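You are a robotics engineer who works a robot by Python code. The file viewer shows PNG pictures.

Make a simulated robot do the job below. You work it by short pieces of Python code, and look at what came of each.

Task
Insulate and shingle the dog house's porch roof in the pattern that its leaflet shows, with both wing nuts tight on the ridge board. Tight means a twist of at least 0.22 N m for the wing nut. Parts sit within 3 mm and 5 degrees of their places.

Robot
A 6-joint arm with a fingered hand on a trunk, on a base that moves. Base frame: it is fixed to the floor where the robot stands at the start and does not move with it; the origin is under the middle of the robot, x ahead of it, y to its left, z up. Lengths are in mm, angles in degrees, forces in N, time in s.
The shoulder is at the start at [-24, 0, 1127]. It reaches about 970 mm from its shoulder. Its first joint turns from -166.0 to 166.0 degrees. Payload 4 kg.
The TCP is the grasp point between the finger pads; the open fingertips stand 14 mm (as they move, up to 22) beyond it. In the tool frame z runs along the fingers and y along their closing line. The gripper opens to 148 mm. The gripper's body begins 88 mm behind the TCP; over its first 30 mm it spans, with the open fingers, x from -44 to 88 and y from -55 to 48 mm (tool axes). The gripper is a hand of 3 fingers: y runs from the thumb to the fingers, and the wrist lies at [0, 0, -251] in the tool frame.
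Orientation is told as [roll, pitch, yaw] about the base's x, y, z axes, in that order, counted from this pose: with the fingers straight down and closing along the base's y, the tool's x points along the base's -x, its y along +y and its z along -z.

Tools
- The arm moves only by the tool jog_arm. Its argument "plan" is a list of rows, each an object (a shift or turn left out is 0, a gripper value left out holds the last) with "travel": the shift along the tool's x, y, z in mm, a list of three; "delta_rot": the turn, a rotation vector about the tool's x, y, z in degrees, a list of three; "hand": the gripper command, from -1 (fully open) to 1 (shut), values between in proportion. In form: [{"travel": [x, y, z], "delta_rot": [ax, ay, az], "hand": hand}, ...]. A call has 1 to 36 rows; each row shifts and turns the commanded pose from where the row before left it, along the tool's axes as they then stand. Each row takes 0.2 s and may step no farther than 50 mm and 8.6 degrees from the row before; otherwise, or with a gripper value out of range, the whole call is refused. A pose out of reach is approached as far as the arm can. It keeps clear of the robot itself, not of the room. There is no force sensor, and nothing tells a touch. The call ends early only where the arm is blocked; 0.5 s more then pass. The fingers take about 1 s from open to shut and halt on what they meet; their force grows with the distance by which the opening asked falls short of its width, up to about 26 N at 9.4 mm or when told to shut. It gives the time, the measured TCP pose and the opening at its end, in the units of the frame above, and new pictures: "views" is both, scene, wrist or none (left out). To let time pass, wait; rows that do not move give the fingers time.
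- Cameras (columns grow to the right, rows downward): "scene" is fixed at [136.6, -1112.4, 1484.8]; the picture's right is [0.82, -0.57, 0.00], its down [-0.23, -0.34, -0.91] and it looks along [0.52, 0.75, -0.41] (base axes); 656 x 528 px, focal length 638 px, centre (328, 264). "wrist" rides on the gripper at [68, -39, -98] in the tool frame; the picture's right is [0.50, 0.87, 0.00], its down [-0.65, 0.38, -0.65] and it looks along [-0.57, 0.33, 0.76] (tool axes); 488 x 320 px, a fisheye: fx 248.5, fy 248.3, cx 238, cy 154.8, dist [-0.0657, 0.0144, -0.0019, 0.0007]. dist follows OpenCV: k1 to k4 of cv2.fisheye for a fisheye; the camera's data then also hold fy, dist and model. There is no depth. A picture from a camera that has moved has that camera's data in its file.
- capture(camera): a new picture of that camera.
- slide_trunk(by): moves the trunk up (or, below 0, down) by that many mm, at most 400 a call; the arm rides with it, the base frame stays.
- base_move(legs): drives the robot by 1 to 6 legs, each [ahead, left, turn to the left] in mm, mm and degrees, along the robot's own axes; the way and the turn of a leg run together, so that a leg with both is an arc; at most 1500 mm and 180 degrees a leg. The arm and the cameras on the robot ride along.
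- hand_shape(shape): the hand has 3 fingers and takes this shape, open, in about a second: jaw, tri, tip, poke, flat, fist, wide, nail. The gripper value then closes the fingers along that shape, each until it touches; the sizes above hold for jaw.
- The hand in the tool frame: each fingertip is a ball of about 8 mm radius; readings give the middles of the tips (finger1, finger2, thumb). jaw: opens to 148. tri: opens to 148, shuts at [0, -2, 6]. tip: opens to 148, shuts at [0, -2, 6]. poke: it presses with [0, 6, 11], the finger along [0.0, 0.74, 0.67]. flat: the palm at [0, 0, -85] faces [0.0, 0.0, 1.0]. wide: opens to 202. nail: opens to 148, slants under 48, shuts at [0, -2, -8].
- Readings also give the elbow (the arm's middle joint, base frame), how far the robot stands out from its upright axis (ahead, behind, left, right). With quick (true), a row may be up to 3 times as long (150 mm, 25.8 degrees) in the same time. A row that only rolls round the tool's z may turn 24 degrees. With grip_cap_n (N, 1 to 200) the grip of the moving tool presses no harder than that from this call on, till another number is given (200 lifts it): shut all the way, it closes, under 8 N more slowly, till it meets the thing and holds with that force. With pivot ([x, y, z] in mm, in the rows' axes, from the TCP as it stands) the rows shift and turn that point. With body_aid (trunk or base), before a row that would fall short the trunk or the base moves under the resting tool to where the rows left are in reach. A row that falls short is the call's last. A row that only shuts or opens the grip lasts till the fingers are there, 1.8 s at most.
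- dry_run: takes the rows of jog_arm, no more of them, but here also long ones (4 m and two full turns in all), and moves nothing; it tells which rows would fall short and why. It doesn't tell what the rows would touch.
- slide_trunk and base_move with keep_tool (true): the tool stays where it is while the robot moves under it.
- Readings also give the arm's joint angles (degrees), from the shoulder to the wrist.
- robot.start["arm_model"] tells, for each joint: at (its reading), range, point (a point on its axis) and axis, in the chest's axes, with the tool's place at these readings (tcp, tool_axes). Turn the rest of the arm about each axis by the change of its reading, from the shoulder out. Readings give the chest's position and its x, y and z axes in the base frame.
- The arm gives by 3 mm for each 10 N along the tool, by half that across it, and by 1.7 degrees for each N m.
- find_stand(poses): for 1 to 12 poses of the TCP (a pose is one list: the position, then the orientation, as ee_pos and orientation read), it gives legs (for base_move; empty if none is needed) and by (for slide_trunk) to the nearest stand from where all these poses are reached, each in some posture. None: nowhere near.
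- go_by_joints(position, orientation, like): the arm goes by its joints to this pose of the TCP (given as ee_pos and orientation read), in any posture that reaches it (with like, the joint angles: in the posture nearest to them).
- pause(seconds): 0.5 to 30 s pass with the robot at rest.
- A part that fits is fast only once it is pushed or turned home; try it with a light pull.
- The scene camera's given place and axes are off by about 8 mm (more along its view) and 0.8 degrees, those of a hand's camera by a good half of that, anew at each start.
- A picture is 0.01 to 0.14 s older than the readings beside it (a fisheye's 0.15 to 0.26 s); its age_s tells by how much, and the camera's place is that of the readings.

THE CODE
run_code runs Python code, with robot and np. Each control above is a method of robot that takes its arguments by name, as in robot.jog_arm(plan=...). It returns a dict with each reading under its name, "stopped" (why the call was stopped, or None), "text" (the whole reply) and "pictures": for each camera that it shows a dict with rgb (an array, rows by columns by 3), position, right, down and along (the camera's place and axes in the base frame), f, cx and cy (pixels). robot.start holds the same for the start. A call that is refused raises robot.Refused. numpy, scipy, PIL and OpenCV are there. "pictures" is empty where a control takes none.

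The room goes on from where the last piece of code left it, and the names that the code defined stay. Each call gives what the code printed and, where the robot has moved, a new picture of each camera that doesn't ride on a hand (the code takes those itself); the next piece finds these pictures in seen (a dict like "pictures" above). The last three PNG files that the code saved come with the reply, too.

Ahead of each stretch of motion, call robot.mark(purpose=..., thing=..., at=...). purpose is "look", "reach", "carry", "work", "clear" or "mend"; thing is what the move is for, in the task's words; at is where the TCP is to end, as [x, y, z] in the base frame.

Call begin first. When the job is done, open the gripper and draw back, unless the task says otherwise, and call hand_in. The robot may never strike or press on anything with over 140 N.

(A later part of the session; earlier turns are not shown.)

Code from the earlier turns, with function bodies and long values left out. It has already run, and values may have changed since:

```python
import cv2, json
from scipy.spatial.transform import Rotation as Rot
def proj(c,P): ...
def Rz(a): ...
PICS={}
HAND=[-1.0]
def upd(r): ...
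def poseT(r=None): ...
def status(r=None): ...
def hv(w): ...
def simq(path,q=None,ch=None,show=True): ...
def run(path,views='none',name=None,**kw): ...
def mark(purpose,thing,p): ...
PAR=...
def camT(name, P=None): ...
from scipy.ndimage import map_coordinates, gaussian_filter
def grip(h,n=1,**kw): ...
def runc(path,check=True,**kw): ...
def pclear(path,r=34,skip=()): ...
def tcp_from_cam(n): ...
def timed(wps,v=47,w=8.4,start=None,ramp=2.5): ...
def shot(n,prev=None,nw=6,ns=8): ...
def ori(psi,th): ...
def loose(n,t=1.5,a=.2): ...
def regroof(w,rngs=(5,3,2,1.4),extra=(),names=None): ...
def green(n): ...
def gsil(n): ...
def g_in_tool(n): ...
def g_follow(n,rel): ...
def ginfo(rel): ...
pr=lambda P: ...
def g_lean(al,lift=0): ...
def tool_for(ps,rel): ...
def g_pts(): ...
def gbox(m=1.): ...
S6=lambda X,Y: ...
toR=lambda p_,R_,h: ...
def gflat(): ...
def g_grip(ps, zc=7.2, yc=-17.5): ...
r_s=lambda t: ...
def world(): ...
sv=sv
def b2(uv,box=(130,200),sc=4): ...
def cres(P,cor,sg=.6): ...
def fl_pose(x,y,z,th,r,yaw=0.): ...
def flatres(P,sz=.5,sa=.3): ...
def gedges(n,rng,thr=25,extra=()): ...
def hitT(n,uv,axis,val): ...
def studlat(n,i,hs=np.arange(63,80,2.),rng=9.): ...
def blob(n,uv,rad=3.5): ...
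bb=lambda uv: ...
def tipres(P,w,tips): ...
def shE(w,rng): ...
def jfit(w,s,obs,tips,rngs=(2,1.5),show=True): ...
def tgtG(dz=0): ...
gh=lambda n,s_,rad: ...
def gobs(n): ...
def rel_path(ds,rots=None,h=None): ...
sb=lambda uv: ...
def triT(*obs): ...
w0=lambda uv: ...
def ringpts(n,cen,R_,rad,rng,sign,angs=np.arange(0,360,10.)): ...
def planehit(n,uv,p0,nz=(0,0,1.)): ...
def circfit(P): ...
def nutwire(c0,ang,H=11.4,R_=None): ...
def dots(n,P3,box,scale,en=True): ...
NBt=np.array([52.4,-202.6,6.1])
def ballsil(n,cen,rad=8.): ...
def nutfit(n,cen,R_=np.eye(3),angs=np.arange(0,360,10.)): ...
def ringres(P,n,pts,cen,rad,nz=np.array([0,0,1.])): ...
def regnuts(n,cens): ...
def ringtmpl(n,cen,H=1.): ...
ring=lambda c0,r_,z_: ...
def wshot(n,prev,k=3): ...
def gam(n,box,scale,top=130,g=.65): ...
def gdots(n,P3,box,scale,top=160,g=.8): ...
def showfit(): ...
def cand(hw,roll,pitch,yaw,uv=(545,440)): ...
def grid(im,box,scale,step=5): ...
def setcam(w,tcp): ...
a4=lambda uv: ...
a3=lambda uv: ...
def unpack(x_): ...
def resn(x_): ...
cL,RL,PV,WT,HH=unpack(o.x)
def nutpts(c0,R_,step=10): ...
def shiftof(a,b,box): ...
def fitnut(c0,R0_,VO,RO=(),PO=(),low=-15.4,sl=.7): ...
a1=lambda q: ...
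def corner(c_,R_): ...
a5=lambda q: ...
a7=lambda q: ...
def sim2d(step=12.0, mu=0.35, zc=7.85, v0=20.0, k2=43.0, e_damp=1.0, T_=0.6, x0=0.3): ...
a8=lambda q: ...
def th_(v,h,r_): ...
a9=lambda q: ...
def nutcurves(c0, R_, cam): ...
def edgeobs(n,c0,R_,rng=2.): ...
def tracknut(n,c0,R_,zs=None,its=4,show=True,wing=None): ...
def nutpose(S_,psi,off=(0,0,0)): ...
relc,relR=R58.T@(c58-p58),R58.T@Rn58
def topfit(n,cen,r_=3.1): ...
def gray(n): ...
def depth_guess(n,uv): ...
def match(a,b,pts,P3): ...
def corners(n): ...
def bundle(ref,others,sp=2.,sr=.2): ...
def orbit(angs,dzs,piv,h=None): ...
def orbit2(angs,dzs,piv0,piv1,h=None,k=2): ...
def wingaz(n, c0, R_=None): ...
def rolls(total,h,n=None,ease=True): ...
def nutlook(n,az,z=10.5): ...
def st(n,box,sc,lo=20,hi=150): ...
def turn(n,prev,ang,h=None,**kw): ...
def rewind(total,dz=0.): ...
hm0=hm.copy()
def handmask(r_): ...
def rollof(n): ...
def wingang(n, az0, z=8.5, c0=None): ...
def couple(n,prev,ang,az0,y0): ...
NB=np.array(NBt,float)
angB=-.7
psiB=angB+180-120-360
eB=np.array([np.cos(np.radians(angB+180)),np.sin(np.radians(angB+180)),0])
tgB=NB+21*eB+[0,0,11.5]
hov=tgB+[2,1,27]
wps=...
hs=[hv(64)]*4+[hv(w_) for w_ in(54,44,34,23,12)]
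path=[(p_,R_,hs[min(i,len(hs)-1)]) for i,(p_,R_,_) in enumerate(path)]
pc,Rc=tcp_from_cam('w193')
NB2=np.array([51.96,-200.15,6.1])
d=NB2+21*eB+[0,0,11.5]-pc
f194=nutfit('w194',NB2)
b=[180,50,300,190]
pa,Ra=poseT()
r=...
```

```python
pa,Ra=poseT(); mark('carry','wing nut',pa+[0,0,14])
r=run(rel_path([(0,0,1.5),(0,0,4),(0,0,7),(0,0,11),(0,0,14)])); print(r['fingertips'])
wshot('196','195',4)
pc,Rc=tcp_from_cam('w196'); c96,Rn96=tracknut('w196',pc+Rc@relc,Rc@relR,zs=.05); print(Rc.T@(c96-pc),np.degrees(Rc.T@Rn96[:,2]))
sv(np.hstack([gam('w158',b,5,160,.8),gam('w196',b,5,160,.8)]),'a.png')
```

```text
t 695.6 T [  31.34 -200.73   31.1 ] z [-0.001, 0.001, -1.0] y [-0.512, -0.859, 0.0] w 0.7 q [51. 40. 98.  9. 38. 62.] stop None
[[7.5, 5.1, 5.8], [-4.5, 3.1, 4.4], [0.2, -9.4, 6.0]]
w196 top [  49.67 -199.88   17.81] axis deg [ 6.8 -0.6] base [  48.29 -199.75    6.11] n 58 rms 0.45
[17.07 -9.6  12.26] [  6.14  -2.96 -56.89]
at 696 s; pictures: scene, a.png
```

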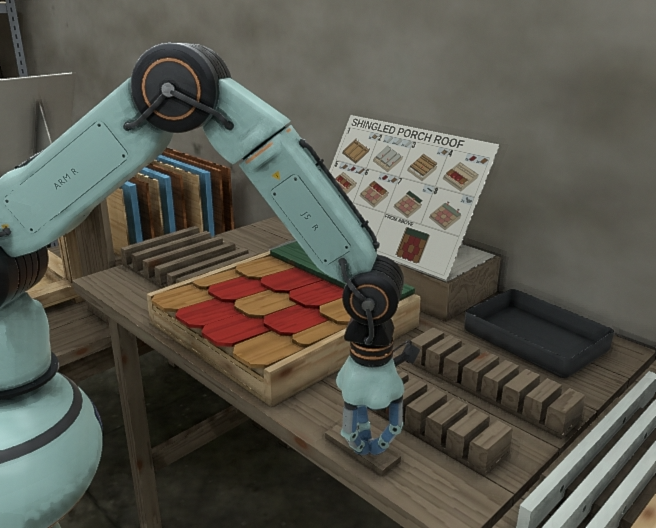

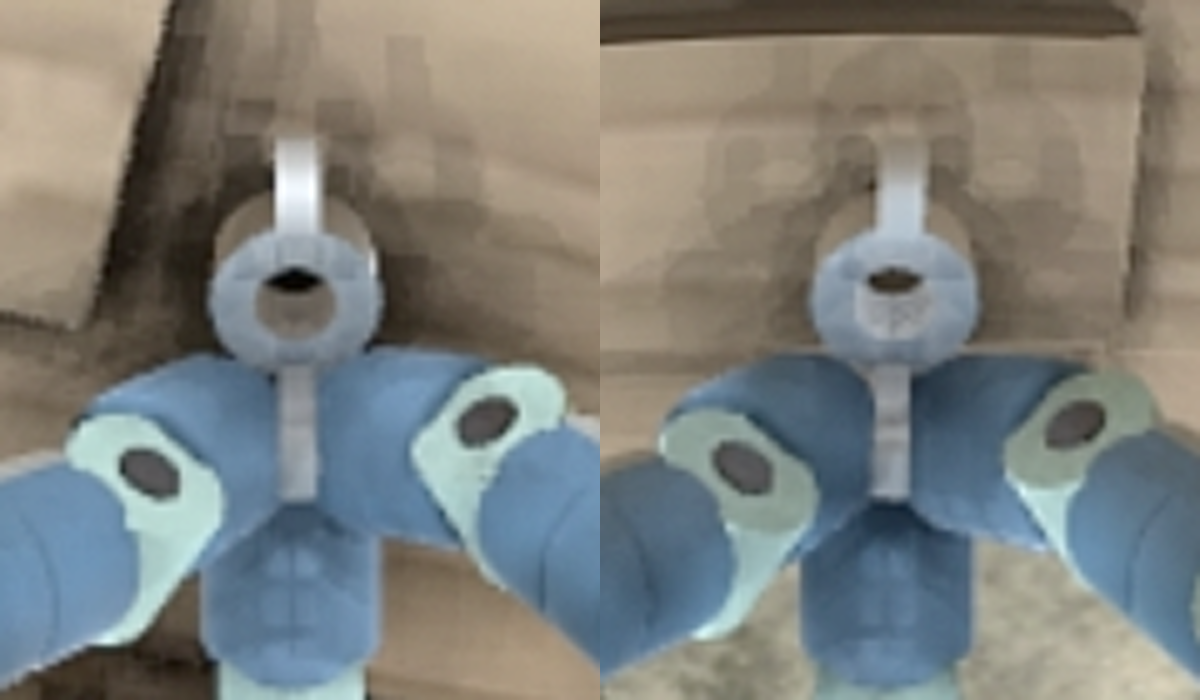

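```python
relb=np.array([16.6,-9.4,24.8]); SL=np.array([405.6,324.6,77.]); pa,Ra=poseT()
for psi0 in(-200,-210):
    orb=[(*nutpose(SL,ps,(0,0,-6)),1.) for ps in np.arange(psi0,-341,-10)]
    p1,R1=nutpose(SL,psi0,(-42,-12,33))
    wps=[(pa+[0,0,22],Ra),(pa+[35,45,80],ori(-290,90)),(p1+[-85,-115,10],ori(psi0-18,90)),(p1,R1)]
    path=timed(wps,v=36,w=8.2); Q,e=simq(path); Q2,e=simq(orb,q=Q[-1]); print(psi0,pclear(path[3:],12),Q2[[0,5,-1]].round())
print(np.array([p[0] for p in path]).round())
```

```text
rows 19 err 0.1 margin 44 max dq [4. 5. 8. 1. 4. 3.] end [-7. 49. 53. -1. 71. 28.]
rows 14 err 0.2 margin 1 max dq [ 0.  2.  3.  0.  2. 10.] end [-10.  60.  38.  -1.  75. 171.]
-200 (43.9, 'leaf', 45) [[ -8.  65.  27.  -1.  80.  28.]
 [ -8.  59.  40.  -1.  74.  78.]
 [-10.  60.  38.  -1.  75. 171.]]
rows 19 err 0.1 margin 45 max dq [4. 5. 8. 1. 4. 2.] end [-7. 49. 54. -1. 70. 38.]
rows 13 err 0.2 margin 1 max dq [ 0.  1.  3.  0.  1. 10.] end [-10.  60.  38.  -1.  75. 171.]
-210 (47.2, 'leaf', 45) [[ -8.  63.  31.  -1.  78.  38.]
 [ -8.  58.  41.  -1.  73.  89.]
 [-10.  60.  38.  -1.  75. 171.]]
[[  32. -201.   31.]
 [  32. -201.   37.]
 [  33. -199.   66.]
 [  49. -179.   95.]
 [  69. -152.  112.]
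 [  91. -121.  120.]
 [ 112.  -89.  126.]
 [ 132.  -56.  131.]
 [ 152.  -23.  134.]
 [ 172.   10.  138.]
 [ 191.   42.  140.]
 [ 211.   75.  142.]
 [ 232.  108.  144.]
 [ 253.  140.  144.]
 [ 274.  172.  145.]
 [ 296.  204.  144.]
 [ 319.  235.  142.]
 [ 342.  266.  139.]
 [ 360.  289.  135.]
 [ 363.  294.  135.]]
at 696 s; pictures: none, as the robot has not moved
```

```python
psi0=-205; p1,R1=nutpose(SL,psi0,(-42,-12,33))
wps=[(pa+[0,0,22],Ra),(pa+[35,45,80],ori(-290,90)),(p1+[-85,-115,10],ori(psi0-18,90)),(p1,R1)]
path=timed(wps,v=36,w=8.2); mark('carry','wing nut',p1)
r=runc(path); print(r['fingertips'])
shot('197',None,6,6)
sv(cv2.resize(PICS['w197']['rgb'],None,fx=2,fy=2,interpolation=cv2.INTER_CUBIC),'a.png')
uvS=proj(camT('w197'),SL)[0]; bS=[int(uvS[0])-25,int(uvS[1])-28,int(uvS[0])+25,int(uvS[1])+22]; print(uvS,bS)
sv(gam('w197',bS,14,200,.8),'b.png')
sv(np.hstack([gam('w159',[205,65,275,160],8,130,.8),gam('w197',[205,65,275,160],8,130,.8)]),'c.png')
```

```text
rows 19 err 0.1 margin 45 max dq [4. 5. 8. 1. 4. 3.] end [-7. 49. 53. -1. 70. 33.]
t 700.3 T [363.99 294.53 133.9 ] z [0.002, 0.001, -1.0] y [0.906, -0.424, 0.002] w 1.7 q [-7. 49. 53. -1. 70. 32.] stop None
[[7.5, 5.1, 5.8], [-4.5, 3.1, 4.4], [-0.8, -8.0, 5.6]]
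[299.74  72.55] [274, 44, 324, 94]
at 701 s; pictures: scene, a.png, b.png, c.png
```

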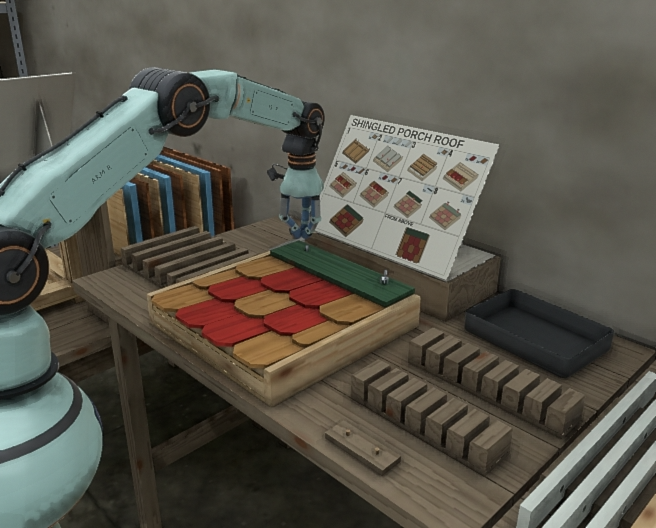

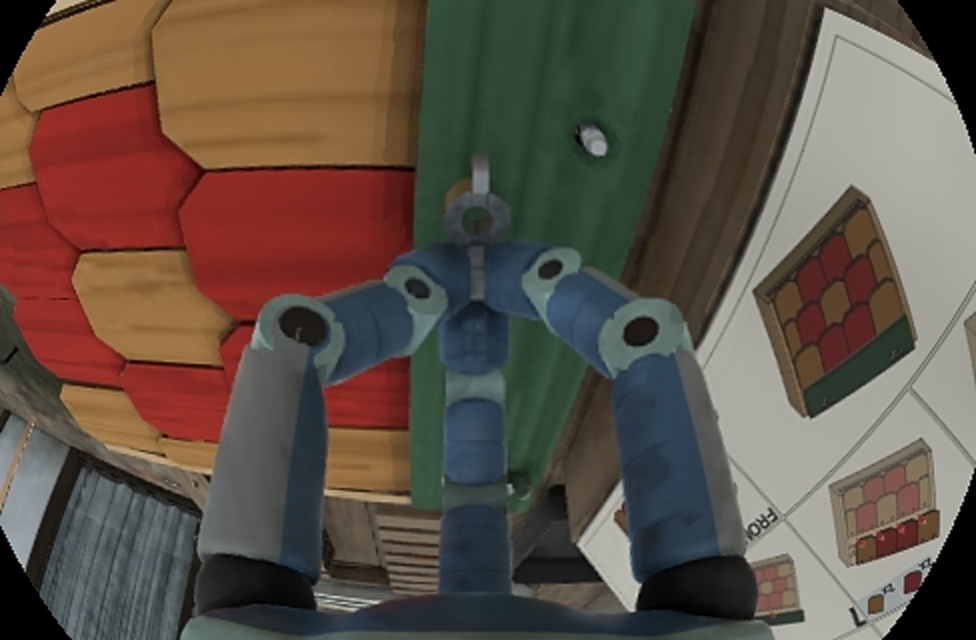

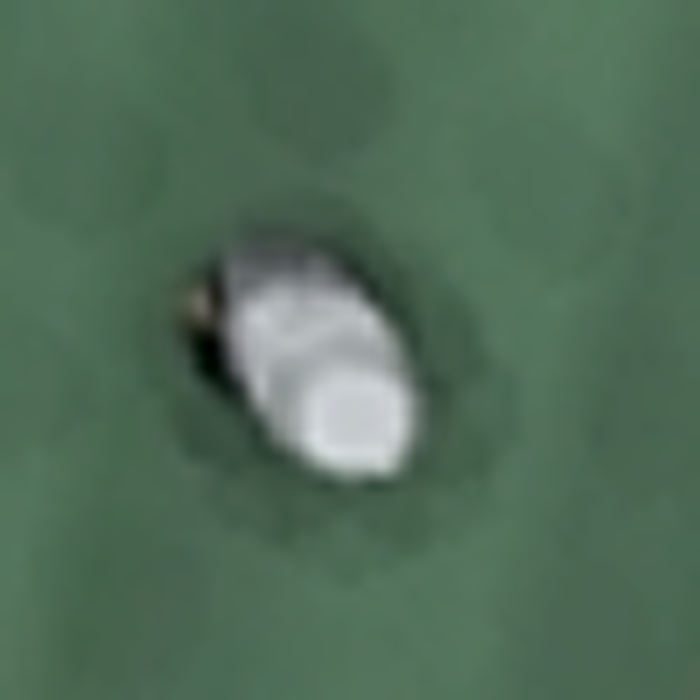

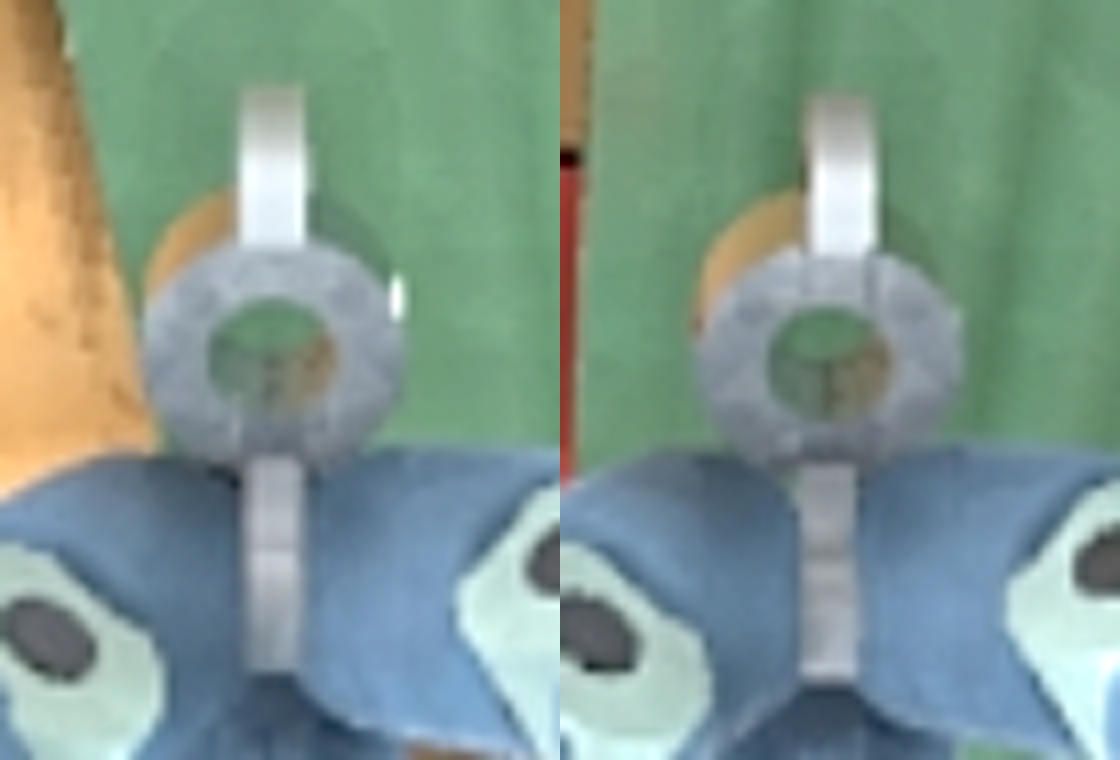

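```python
hm=hm0
uv197=(274+357/14-.5,44+418/14-.5); pc,Rc=tcp_from_cam('w197')
SL1=hitT('w197',uv197,2,77.5); print(SL1)
tg,_=nutpose(SL1,psi0,(-14,0,8)); d=tg-pc; print(tg,d)
mark('carry','wing nut',tg)
r=run(rel_path([d*[.35,.35,.2],d*[.75,.75,.6],d*[.95,.95,.9],d])); print(r['fingertips'])
shot('198',None,8,4); setcam('w198',tg)
_=bundle('w198',['w197']); _=bundle('w198',['w197'])
sv(gam('w198',[205,60,295,150],10,170,.8),'b.png')
```

```text
[405.04 324.08  77.5 ]
[392.54 305.07 110.3 ] [ 27.95   9.55 -23.57]
t 701.9 T [391.74 304.46 111.2 ] z [0.002, 0.001, -1.0] y [0.905, -0.426, 0.002] w 1.7 q [-8. 58. 39. -1. 76. 33.] stop None
[[7.5, 5.1, 5.8], [-4.5, 3.1, 4.4], [-0.8, -8.0, 5.6]]
w197 65 tcp [364.83 294.32 132.78] z [0.25 0.52] sd [0.32 0.15 0.16 0.1  0.08 0.05]
med res px 0.07873685382337925
w197 65 tcp [364.61 294.33 132.81] z [0.29 0.56] sd [0.32 0.15 0.16 0.09 0.08 0.05]
med res px 0.06451366482792764
at 702 s; pictures: scene, b.png
```

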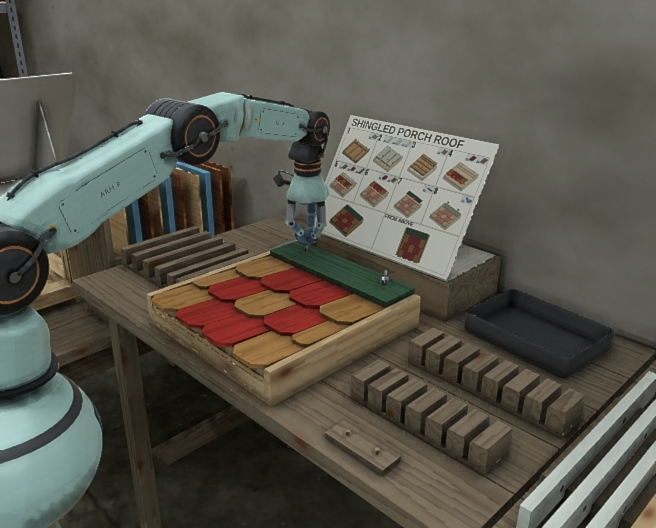

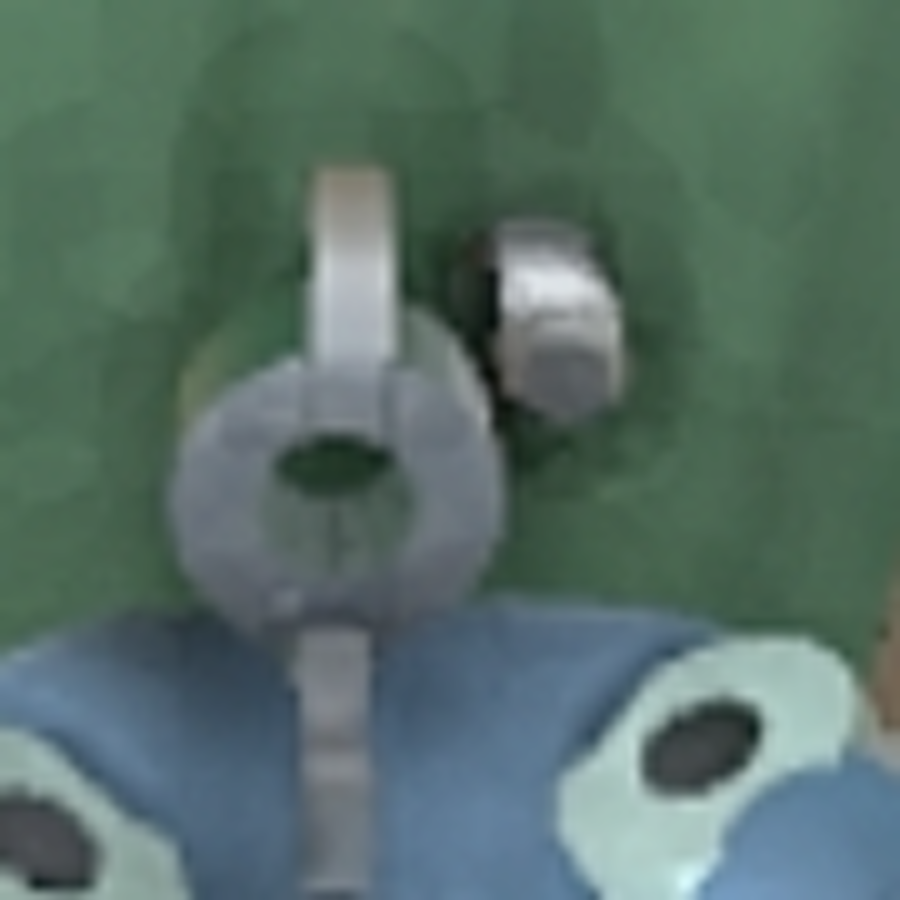

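```python
uv198=(261.2,97.5); print(triT(('w197',uv197),('w198',uv198)))
pc,Rc=tcp_from_cam('w198')
for h_ in(75,77,79): print(hitT('w198',uv198,2,h_))
c98,Rn98=tracknut('w198',pc+Rc@relc+[0,0,-1.2],Rc@relR,zs=.05)
for z in(24,25,26): print(hitT('w198',(237.8,101.6),2,pc[2]-z))
```

```text
(array([405.18, 323.42,  77.48]), [0.3, 0.3])
[405.78 321.86  75.  ]
[405.47 322.9   77.  ]
[405.16 323.93  79.  ]
w198 top [391.04 324.23  96.89] axis deg [1.4 8.2] base [390.76 322.55  85.24] n 63 rms 0.27
[390.85 323.71  86.3 ]
[390.9  323.16  85.3 ]
[390.95 322.61  84.3 ]
at 702 s; pictures: none, as the robot has not moved
```

```python
SL2=np.array([405.3,323.2,77.5]); d=np.array([14.2,.3,-5.5]); pa,Ra=poseT()
mark('carry','wing nut',pa+d)
r=run(rel_path([d*[.45,.45,.15],d*[.9,.9,.5],d])); print(r['fingertips'])
shot('199','198',8,4); setcam('w199',pc+d); _=bundle('w198',['w199']); _=bundle('w198',['w199'])
pc,Rc=tcp_from_cam('w199')
c99,Rn99=tracknut('w199',pc+Rc@relc+[0,0,-1.2],Rc@relR,zs=.05)
for z in(24,25,26): print(hitT('w199',(237.8,101.6),2,pc[2]-z))
b=[205,60,295,150]
P3=np.r_[ring(SL2,2.8,0),ring(SL2,4,-2.5),ring(SL2,4,-13.4)]
sv(np.hstack([gam('w199',b,7,170,.8),gdots('w199',P3,b,7,170,.8)]),'b.png')
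```

```text
t 703.3 T [406.1  305.28 105.9 ] z [0.002, 0.001, -1.0] y [0.905, -0.426, 0.002] w 1.7 q [-8. 64. 27. -1. 81. 33.] stop None
[[7.5, 5.1, 5.8], [-4.5, 3.1, 4.4], [-0.8, -8.0, 5.6]]
w199 62 tcp [406.67 305.64 103.97] z [0.02 0.14] sd [0.17 0.08 0.07 0.05 0.04 0.03]
med res px 0.10491569046880045
w199 62 tcp [406.65 305.62 104.  ] z [0.02 0.16] sd [0.17 0.07 0.07 0.05 0.04 0.03]
med res px 0.08851199285847144
w199 top [405.11 324.73  90.61] axis deg [1.4 8.4] base [404.83 323.    78.96] n 52 rms 0.39
[404.97 324.26  80.  ]
[405.02 323.71  79.  ]
[405.07 323.16  78.  ]
at 704 s; pictures: scene, b.png
```

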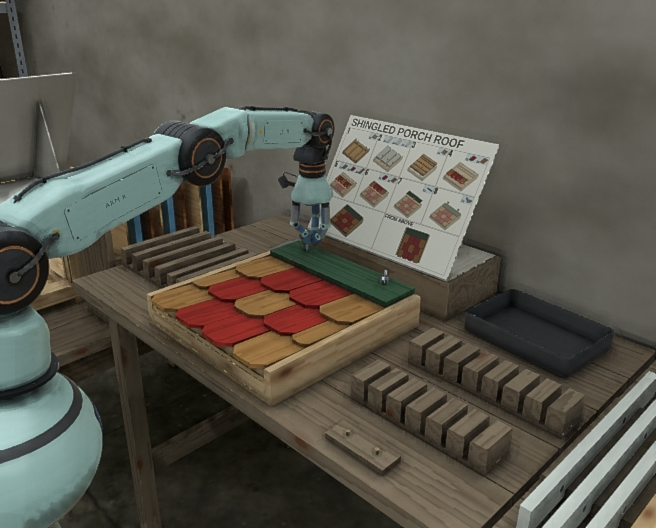

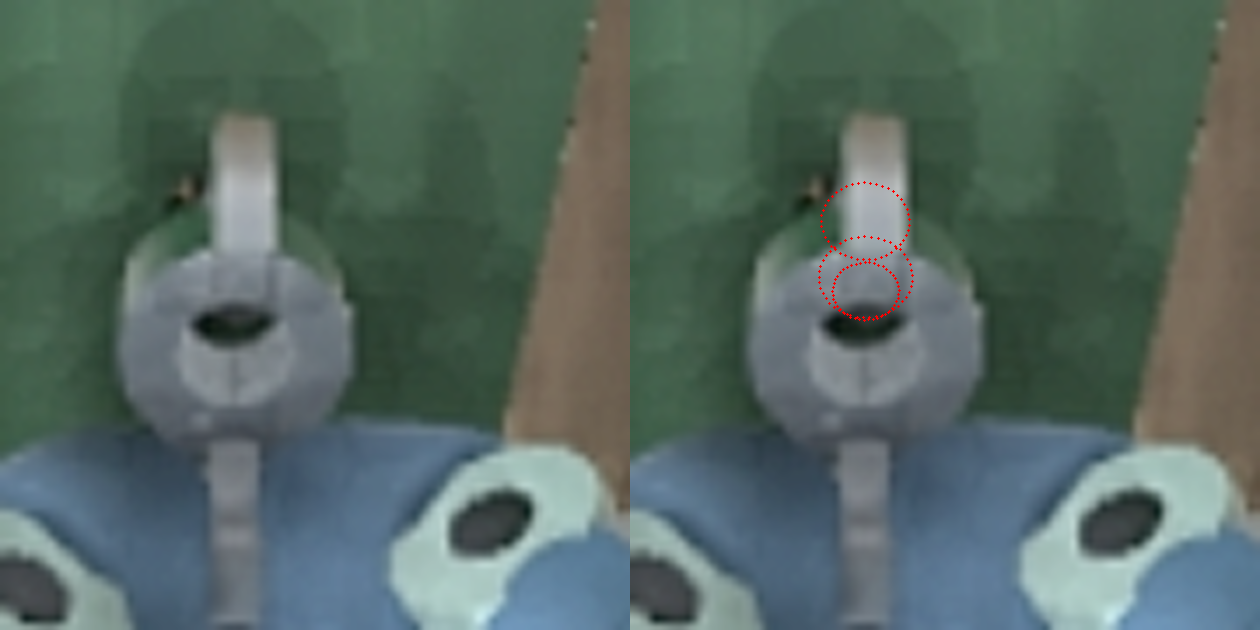

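```python
d=np.array([.25,-.7,-7]); pa,Ra=poseT()
mark('carry','wing nut',pa+d)
r=run(rel_path([d*[1,.2,.25],d*[1,.3,.5],d*[1,.7,.78],d])); print(r['fingertips'])
shot('200','199',6,4); setcam('w200',pc+d); _=bundle('w198',['w200'])
pc,Rc=tcp_from_cam('w200')
c200,Rn200=tracknut('w200',pc+Rc@relc+[0,0,-1.2],Rc@relR,zs=.05)
print(Rc.T@(SL2-pc))
sv(np.hstack([gam('w162',b,7,170,.8),gam('w200',b,7,170,.8)]),'b.png')
```

```text
t 704.8 T [407.25 305.48  99.5 ] z [0.003, 0.002, -1.0] y [0.905, -0.426, 0.002] w 1.7 q [-8. 65. 27. -1. 80. 33.] stop None
[[7.5, 5.1, 5.8], [-4.5, 3.1, 4.4], [-0.8, -8.0, 5.6]]
w200 64 tcp [407.35 304.63  97.59] z [-0.02  0.17] sd [0.18 0.07 0.1  0.05 0.05 0.03]
med res px 0.07449274864293898
w200 top [405.75 323.09  84.22] axis deg [2.  2.1] base [405.35 322.66  72.45] n 48 rms 0.25
[15.89 -9.71 20.15]
at 705 s; pictures: scene, b.png
```

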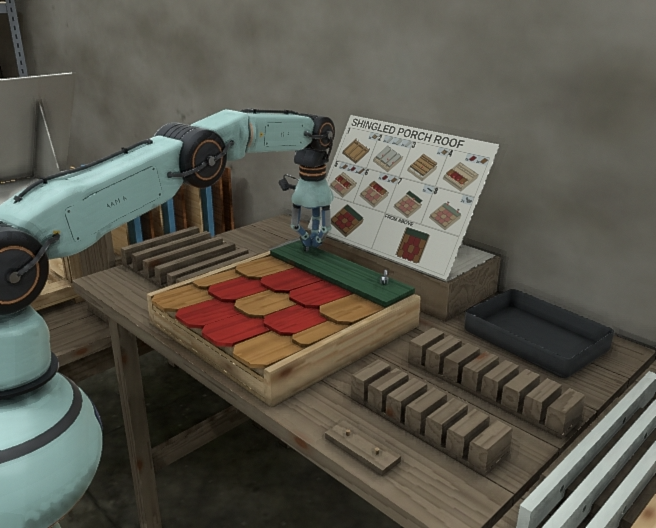

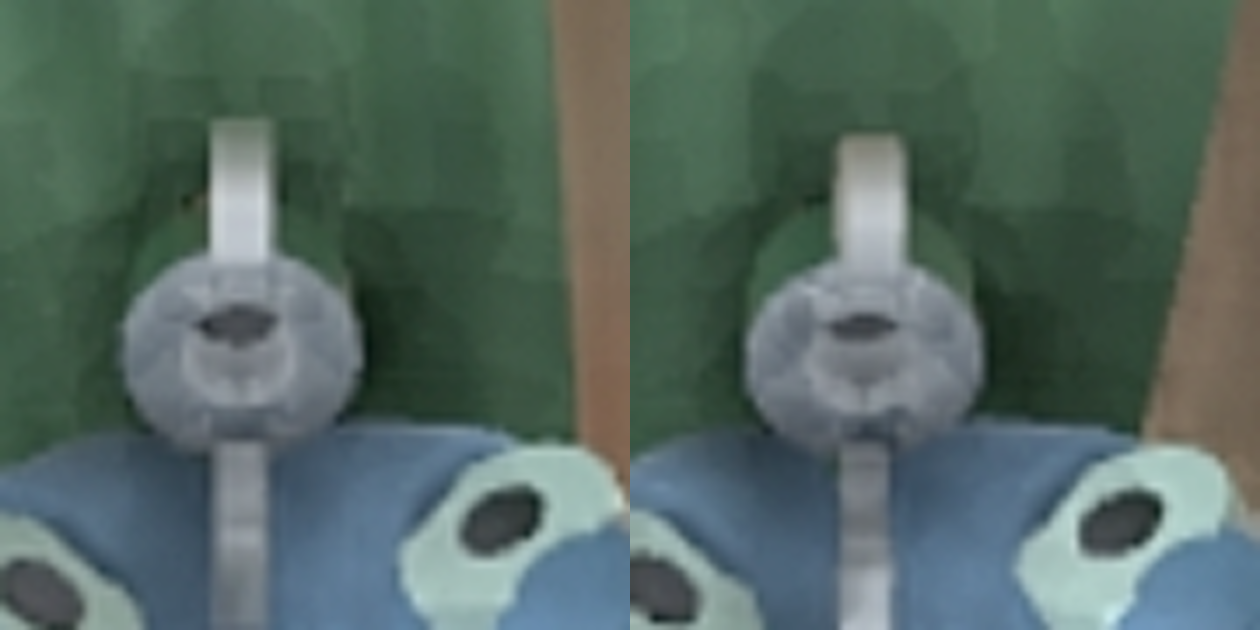

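```python
piv=np.array([16.0,-9.7,0]); piv1=piv*(1+.6/np.linalg.norm(piv))
path=orbit2([3,10,18,26,34,42,50,58,62],[.4,.9,1.3,1.6,1.8,2,2.2,2.4,2.4],piv,piv1,k=6); Q,e=simq(path); piv=piv1
mark('work','wing nut',path[-1][0])
r=run(path); print(r['fingertips'])
shot('201','200',6,4)
pc,Rc=tcp_from_cam('w201')
c201,Rn201=tracknut('w201',pc+Rc@relc,Rc@relR,zs=.05); print(np.degrees(Rc.T@Rn201[:,2]),Rc.T@(c201-pc))
sv(np.hstack([gam('w200',b,7,170,.8),gam('w201',b,7,170,.8)]),'b.png')
```

```text
rows 9 err 0.1 margin 27 max dq [0. 1. 2. 0. 1. 8.] end [-8. 58. 42. -1. 72. 96.]
t 707.6 T [389.03 312.15  96.8 ] z [-0.0, 0.002, -1.0] y [0.049, -0.999, -0.002] w 2.1 q [-8. 58. 41. -1. 73. 96.] stop None
[[7.5, 5.1, 5.8], [-4.5, 3.1, 4.4], [-0.8, -8.0, 5.6]]
w201 top [406.34 323.47  83.39] axis deg [4.4 1.3] base [405.45 323.21  71.65] n 43 rms 0.54
[  4.47  -1.05 -57.11] [17.23 -9.74 12.23]
at 708 s; pictures: scene, b.png
```

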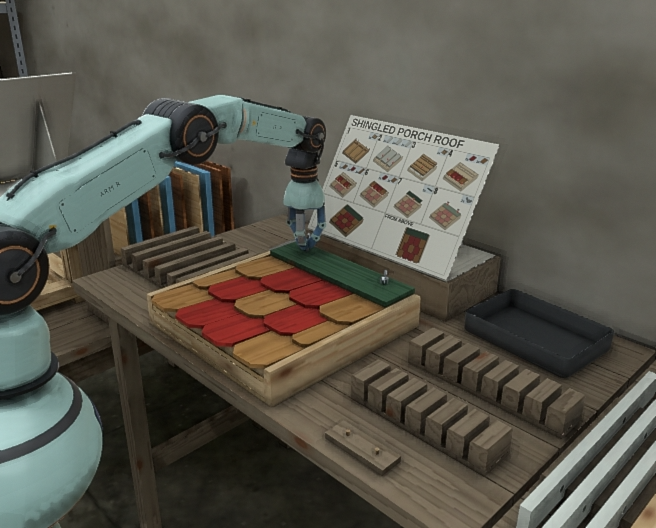

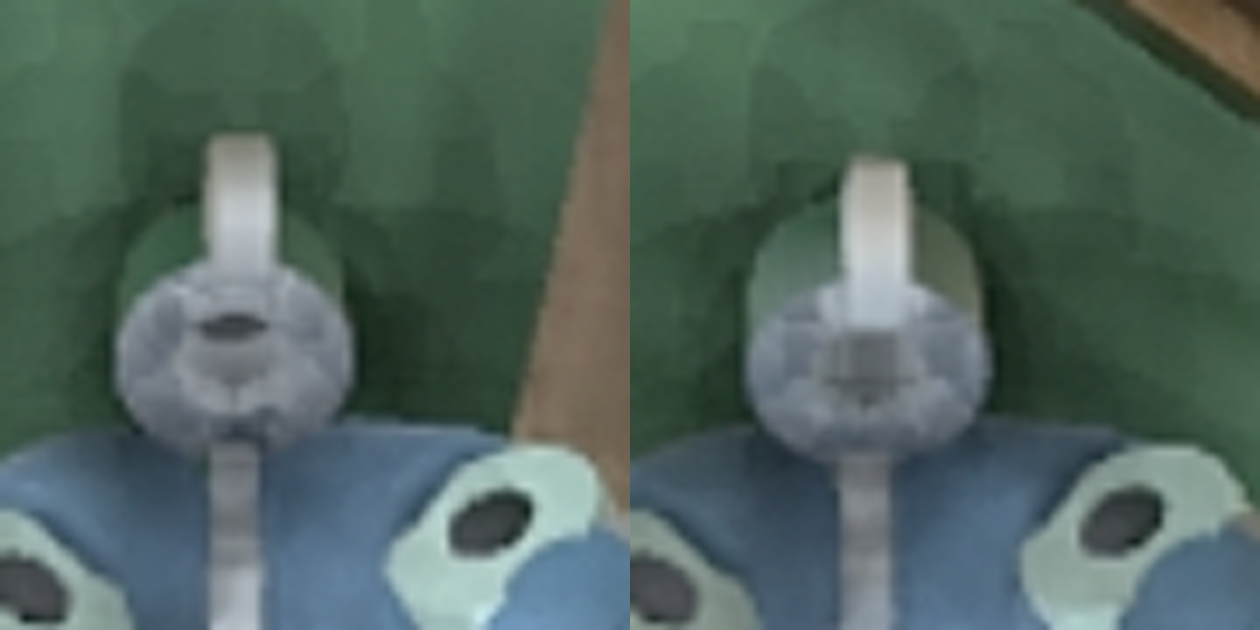

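```python
pc0=tcp_from_cam('w200')[0]
setcam('w201',pc0+path[-1][0]-path[0][0]); print(tcp_from_cam('w201')[0])
_=bundle('w198',['w201']); _=bundle('w198',['w201'])
pc,Rc=tcp_from_cam('w201'); print('stud in tool',Rc.T@(SL2-pc))
ax=np.array([.5,.866,0])
for z in(8,9.5,11):
    R_i=Rc@Rot.from_rotvec(np.radians(9)*ax).as_matrix()@relR
    c_i=hitT('w201',(238.6,112.7),2,pc[2]-z)
    c201,Rn201=tracknut('w201',c_i,R_i,zs=.05); print(np.degrees(Rc.T@Rn201[:,2]).round(1),(Rc.T@(c201-pc)).round(2),(Rc.T@(c201-HH*Rn201[:,2]-pc)).round(2))
sv(np.hstack([gam('w201',b,7,170,.8),gdots('w201',np.r_[nutpts(c201,Rn201),P3],b,7,170,.8)]),'b.png')
sv(np.hstack([gam(n,[285,222,330,262],12,200,.8) for n in('s197','s200','s201')]),'c.png')
sv(cv2.resize(PICS['w201']['rgb'],None,fx=2,fy=2,interpolation=cv2.INTER_CUBIC),'a.png')
```

```text
[389.39 312.44  95.16]
w201 5 tcp [388.74 312.09  95.76] z [ 0.04 -0.01] sd [1.62 0.8  0.72 0.19 0.19 0.2 ]
med res px 0.017500319543906073
w201 4 tcp [388.42 312.13  95.76] z [ 0.03 -0.03] sd [1.61 0.87 0.93 0.19 0.19 0.2 ]
med res px 0.028049080423684813
stud in tool [ 17.41 -10.21  18.27]
w201 top [405.87 323.05  87.73] axis deg [-2.2 -3.5] base [406.31 323.77  75.98] n 56 rms 0.47
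[ -2.3   3.4 -57.1] [ 17.98 -10.02   8.04] [ 18.45 -10.72  19.78]
w201 top [405.05 322.7   86.25] axis deg [-3.8 -3.3] base [405.83 323.38  74.52] n 58 rms 0.4
[ -3.9   3.2 -57.1] [17.14 -9.71  9.52] [ 17.95 -10.36  21.25]
w201 top [404.33 322.27  84.77] axis deg [-4.3 -3.5] base [405.22 322.99  73.05] n 57 rms 0.35
[ -4.5   3.3 -57. ] [16.4  -9.33 11.  ] [ 17.32 -10.    22.72]
at 708 s; pictures: b.png, c.png, a.png
```

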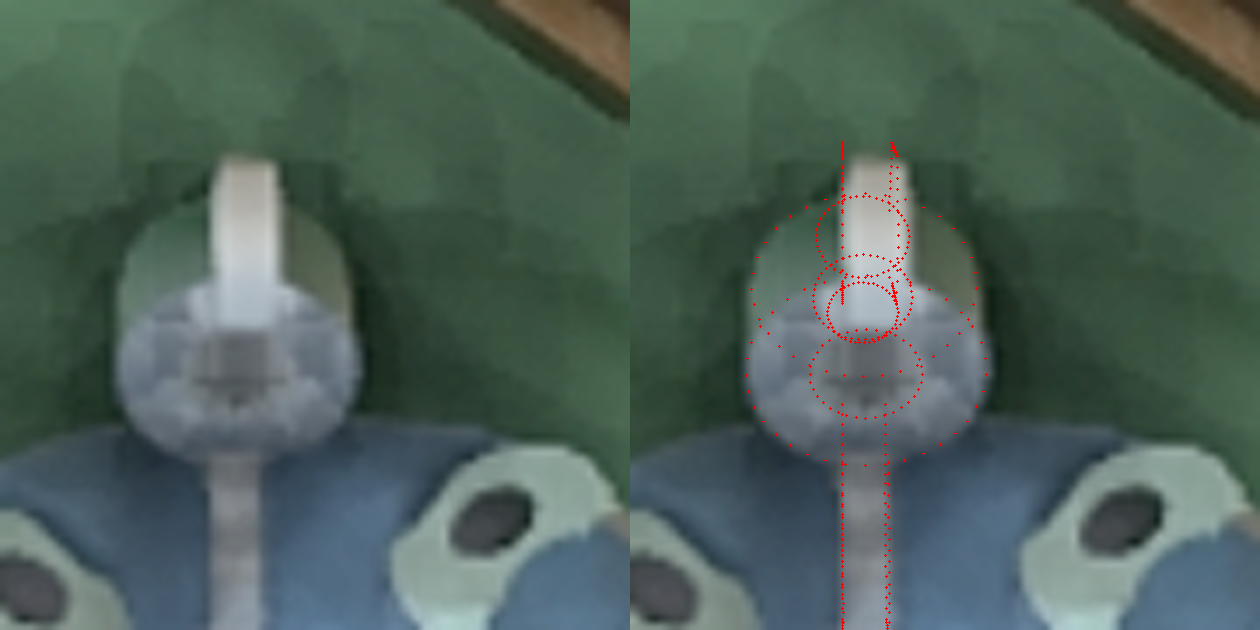

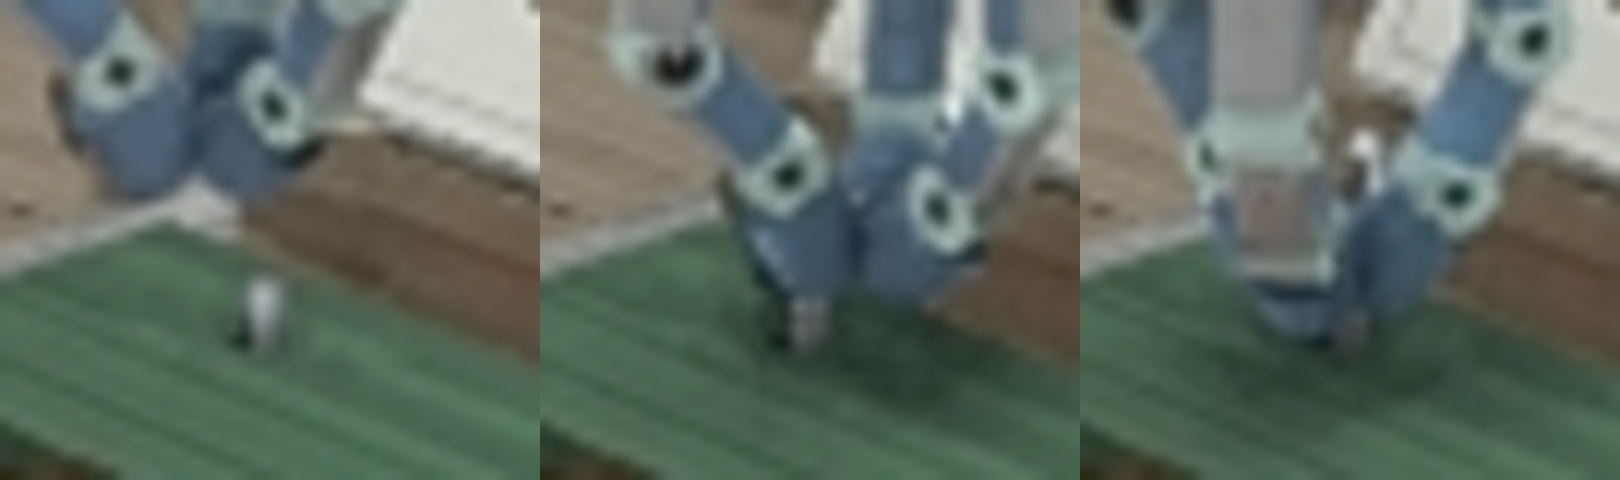

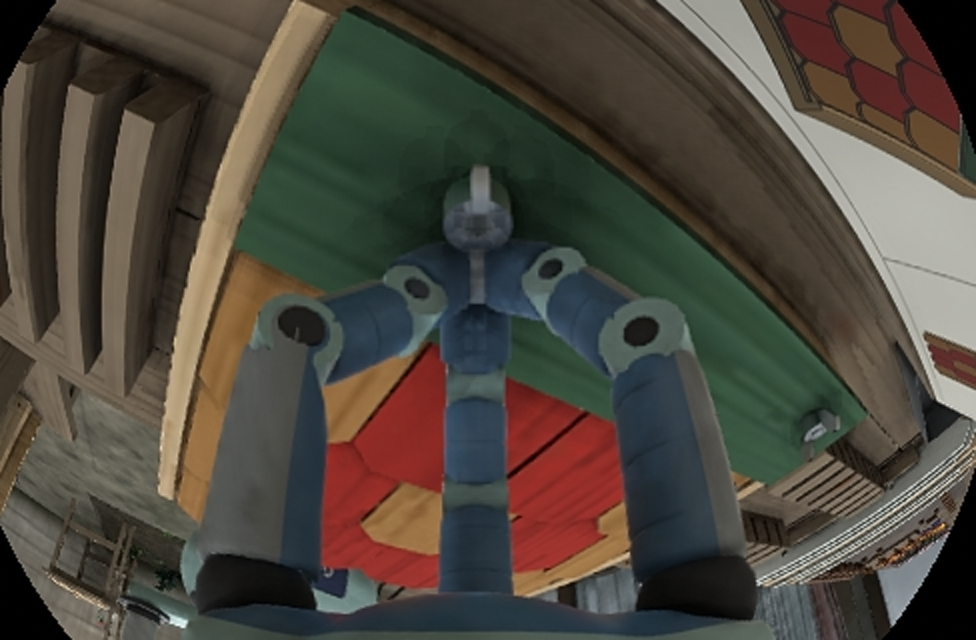

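```python
piv1=piv*(1-1.7/np.linalg.norm(piv))
path=orbit2([2,7,14,21,25],[0,0,0,0,0],piv,piv1,k=3); piv=piv1
mark('work','wing nut',path[-1][0])
r=run(path); print(r['fingertips'])
shot('202',None,6,4)
pc,Rc=tcp_from_cam('w202')
sv(np.hstack([gam('w201',b,7,170,.8),gam('w202',b,7,170,.8)]),'b.png')
```

```text
t 709.5 T [388.02 320.24  95.7 ] z [0.005, -0.002, -1.0] y [-0.373, -0.928, 0.0] w 1.7 q [ -9.  58.  42.  -1.  72. 122.] stop None
[[7.0, 3.9, 4.9], [-4.5, 3.1, 4.4], [-0.8, -8.0, 5.6]]
at 710 s; pictures: scene, b.png
```

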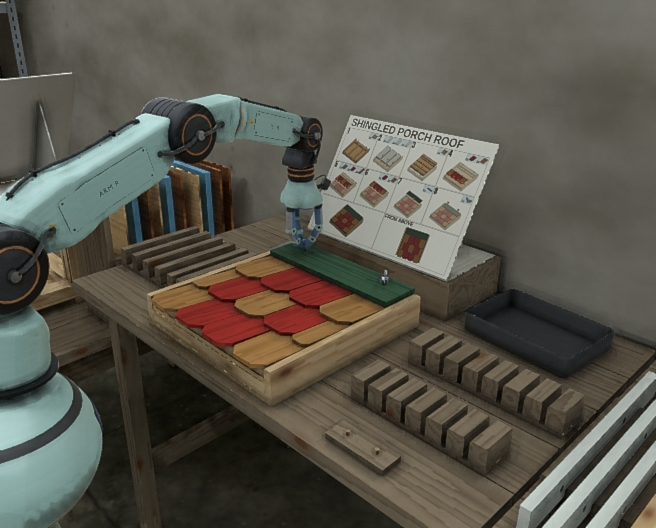

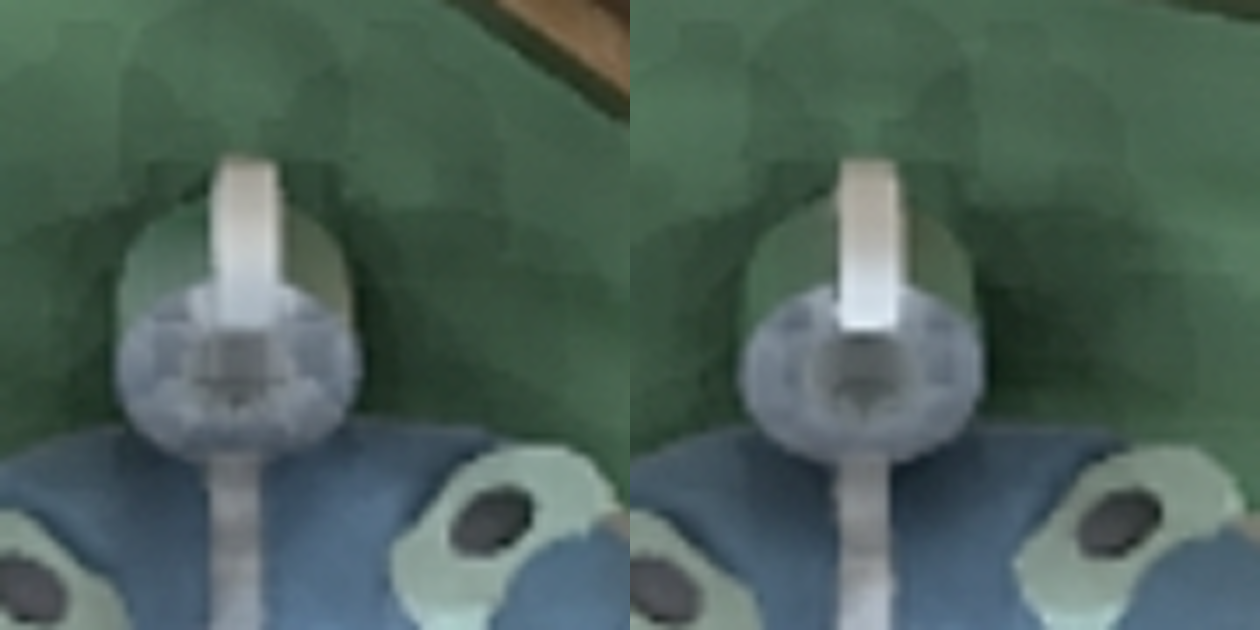

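```python
SAVE={k:v for k,v in PAR.items() if k[:4] in('w197','w198','w199','w200','w201','w202')}
for n in('w197','w198','w199','w200','w201','w202'):
    for k in 'xyzabc': PAR[n+'_'+k]=0.
    loose(n,2.,.12); regroof(n); print('   ',tcp_from_cam(n)[0].round(2))
S3,e_=triT(('w197',uv197),('w198',uv198)); print(S3,e_,hitT('w198',uv198,2,77.5),hitT('w197',uv197,2,77.5))
S3=hitT('w198',uv198,2,77.5)
for n in('w199','w200','w201','w202'):
    pc,Rc=tcp_from_cam(n); s_=Rc.T@(S3-pc); print(n,'stud radial %.2f side %.2f depth %.2f'%(s_@[.866,-.5,0],s_@[.5,.866,0],s_[2]),proj(camT(n),S3)[0].round(1))
```

```text
w197 reg [0.12, -3.32, -1.86, 0.47, 0.56, -0.61] rms 0.71
    [364.73 292.19 132.02]
w198 reg [0.5, -2.18, 4.58, 2.33, 0.21, -0.17] rms 0.73
    [392.07 303.28 115.51]
w199 reg [-0.29, -0.69, 0.22, 0.27, 0.08, -0.1] rms 0.88
    [406.84 305.76 104.39]
w200 reg [0.84, -2.13, -0.06, 0.34, 0.05, -0.68] rms 0.82
    [406.48 302.95  98.07]
w201 reg [0.76, -2.59, 0.08, 0.27, 0.04, -0.33] rms 0.78
    [388.69 310.71  96.23]
w202 reg [-5.1, -2.57, -1.18, 0.03, 0.08, -0.19] rms 0.58
    [382.09 318.9   94.  ]
[405.35 320.16  76.16] [1.0, 1.0] [405.72 319.87  77.5 ] [404.34 321.53  77.5 ]
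w199 stud radial 13.91 side 0.07 depth 27.01 [238.1 106.1]
w200 stud radial 16.73 side 0.48 depth 20.73 [238.8 107.3]
w201 stud radial 19.21 side 1.56 depth 18.80 [240.8 105.2]
w202 stud radial 23.45 side 2.23 depth 16.63 [242.1 100.6]
at 710 s; pictures: none, as the robot has not moved
```

```python
PAR.update(SAVE)
for k in 'xyzabc': PAR['w201_'+k]=0.; PAR['w202_'+k]=0.
p201=np.array([389.39,312.44,95.16]); setcam('w201',p201); p202=p201+path[-1][0]-path[0][0]; setcam('w202',p202); print(p202)
def ortho(n,h_,ur=(320,460),vr=(200,420),k=3):
    U,V=np.meshgrid(np.arange(ur[1],ur[0],-1/k),np.arange(vr[1],vr[0],-1/k),indexing='ij'); uv=proj(camT(n),np.c_[U.ravel(),V.ravel(),np.full(U.size,h_)]).astype(np.float32)
    im=cv2.remap(PICS[n]['rgb'],uv[:,0].reshape(U.shape),uv[:,1].reshape(U.shape),cv2.INTER_CUBIC); return np.clip((im/170.)**.8*255,0,255).astype(np.uint8)
O=[ortho(n,64.3) for n in('w198','w200','w201','w202')]
for o in O:
    for v_ in range(200,420,20): cv2.line(o,((420-v_)*3,0),((420-v_)*3,8),(255,255,0),1)
    cv2.circle(o,(int((420-SL2[1])*3),int((460-SL2[0])*3)),2,(255,0,0),-1)
sv(np.vstack([np.hstack(O[:2]),np.hstack(O[2:])]),'a.png')
```

```text
[387.99 320.48  95.17]
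at 710 s; pictures: a.png
```

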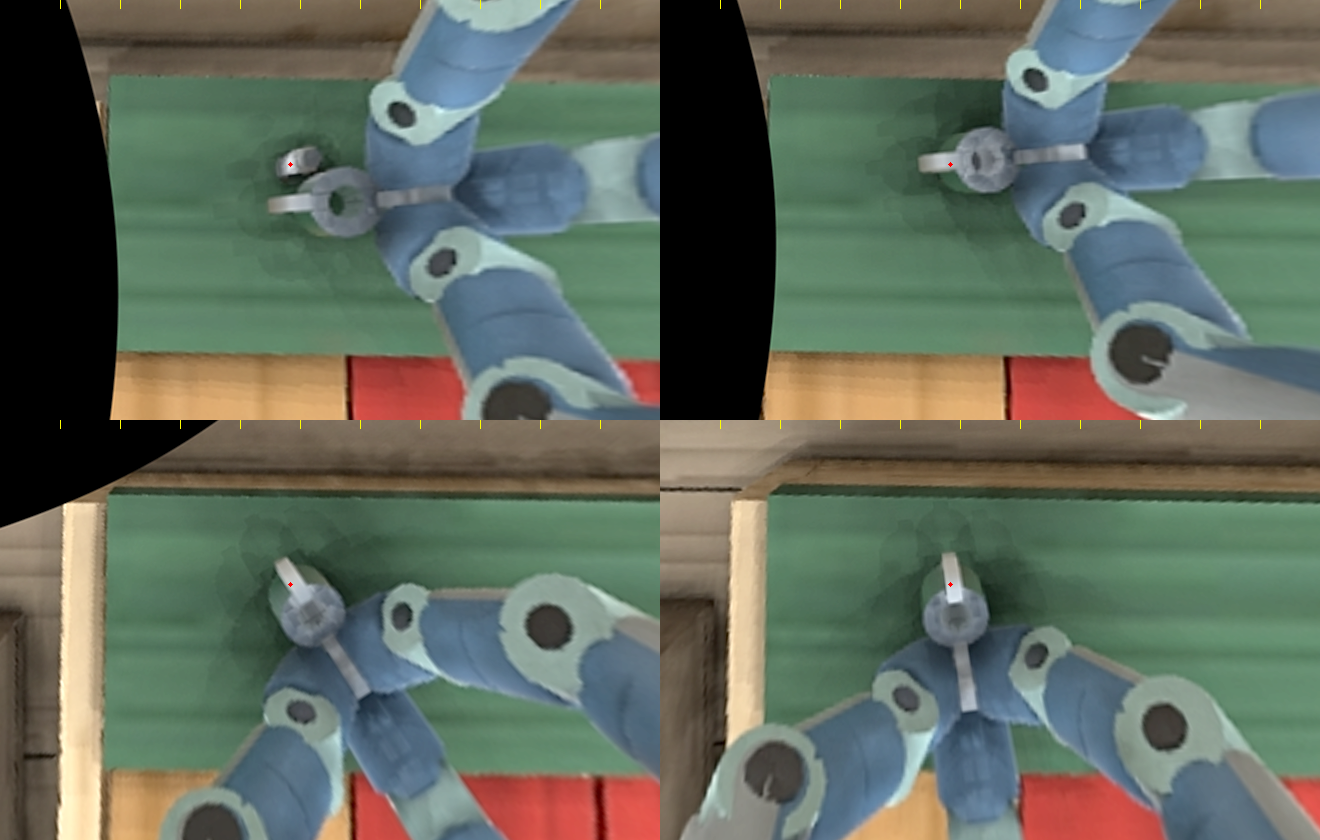

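```python
def edge_pts(n,kind,ts,c0,h_=64.3,rng=4.):
    cam=camT(n); im=cam['rgb'].astype(float); G=im[...,1]-im[...,0] if kind!='back2' else im[...,1]; s=np.arange(-rng,rng+.01,.1); out=[]
    for t in ts:
        P=np.c_[c0+s,np.full(len(s),t),np.full(len(s),h_)] if kind!='left' else np.c_[np.full(len(s),t),c0+s,np.full(len(s),h_)]
        uv=proj(cam,P); pr=gaussian_filter1d(map_coordinates(G,[uv[:,1],uv[:,0]],order=3),4); d=np.gradient(pr)*(1 if kind=='front' else -1); k=d.argmax(); out.append((t,c0+s[k],uv[k]))
    return out
from scipy.ndimage import gaussian_filter1d
cfg={'w198':dict(front=np.arange(310,375,4.),back=np.arange(310,380,4.),left=np.arange(412,432,2.)),
     'w200':dict(front=np.arange(310,375,4.),back=np.arange(310,380,4.),left=np.arange(415,432,2.)),
     'w201':dict(front=np.r_[np.arange(366,380,2.),np.arange(305,335,3.)],back2=np.arange(310,380,4.),left=np.arange(412,432,2.)),
     'w202':dict(front=np.r_[np.arange(328,356,3.),np.arange(284,298,3.)],back2=np.arange(310,380,4.),left=np.arange(412,432,2.))}
for n,cf in cfg.items():
    o=[]
    for kind,ts in cf.items():
        e=np.array([x_[:2] for x_ in edge_pts(n,kind,ts,dict(front=342.5,back=434.8,back2=434.8,left=383.8)[kind],rng=2.5)])
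        sl=-.0165 if kind=='left' else .0165; t0=420 if kind=='left' else 323
        v_=e[:,1]-sl*(e[:,0]-t0); o.append('%s %.2f (sd %.2f)'%(kind,np.median(v_),1.48*np.median(abs(v_-np.median(v_)))))
    print(n,o,camT(n)['position'].round(1))
```

```text
w198 ['front 342.12 (sd 0.05)', 'back 434.07 (sd 0.08)', 'left 384.18 (sd 0.12)'] [384.5 393.5 213. ]
w200 ['front 342.15 (sd 0.05)', 'back 434.06 (sd 0.15)', 'left 383.92 (sd 0.05)'] [399.5 393.1 200.3]
w201 ['front 342.80 (sd 0.19)', 'back2 434.37 (sd 0.13)', 'left 384.58 (sd 0.07)'] [463.8 361.1 197.8]
w202 ['front 342.49 (sd 0.52)', 'back2 434.17 (sd 0.12)', 'left 384.60 (sd 0.05)'] [475.5 333.1 198.2]
at 710 s; pictures: none, as the robot has not moved
```

```python
p202=np.array([387.8,320.0,95.5]); setcam('w202',p202); setcam('w201',[388.9,312.0,95.5])
pa,Ra=poseT(); er=Ra@np.array([.866,-.5,0]); d=-er*2.2+[0,0,8]
mark('mend','wing nut',pa+d)
r=run(rel_path([[0,0,3],-er*1.+[0,0,6.5],d])); print(r['fingertips'])
shot('203',None,8,4); setcam('w203',p202+d); _=bundle('w202',['w203']); _=bundle('w202',['w203'])
pc,Rc=tcp_from_cam('w203')
sv(np.hstack([gam('w202',b,7,170,.8),gam('w203',b,7,170,.8),gdots('w203',P3,b,7,170,.8)]),'b.png')
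```

```text
t 710.9 T [386.79 320.16 104.6 ] z [0.003, -0.001, -1.0] y [-0.371, -0.928, 0.0] w 1.8 q [ -9.  57.  42.  -1.  73. 121.] stop None
[[7.0, 3.9, 4.9], [-4.5, 3.1, 4.4], [-0.3, -9.2, 5.2]]
w203 118 tcp [386.66 319.41 103.05] z [ 0.96 -0.2 ] sd [0.07 0.1  0.1  0.03 0.05 0.01]
med res px 0.2831308596533404
w203 120 tcp [386.65 319.01 103.45] z [ 1.15 -0.17] sd [0.07 0.1  0.11 0.03 0.05 0.02]
med res px 0.28447700701737944
at 711 s; pictures: scene, b.png
```

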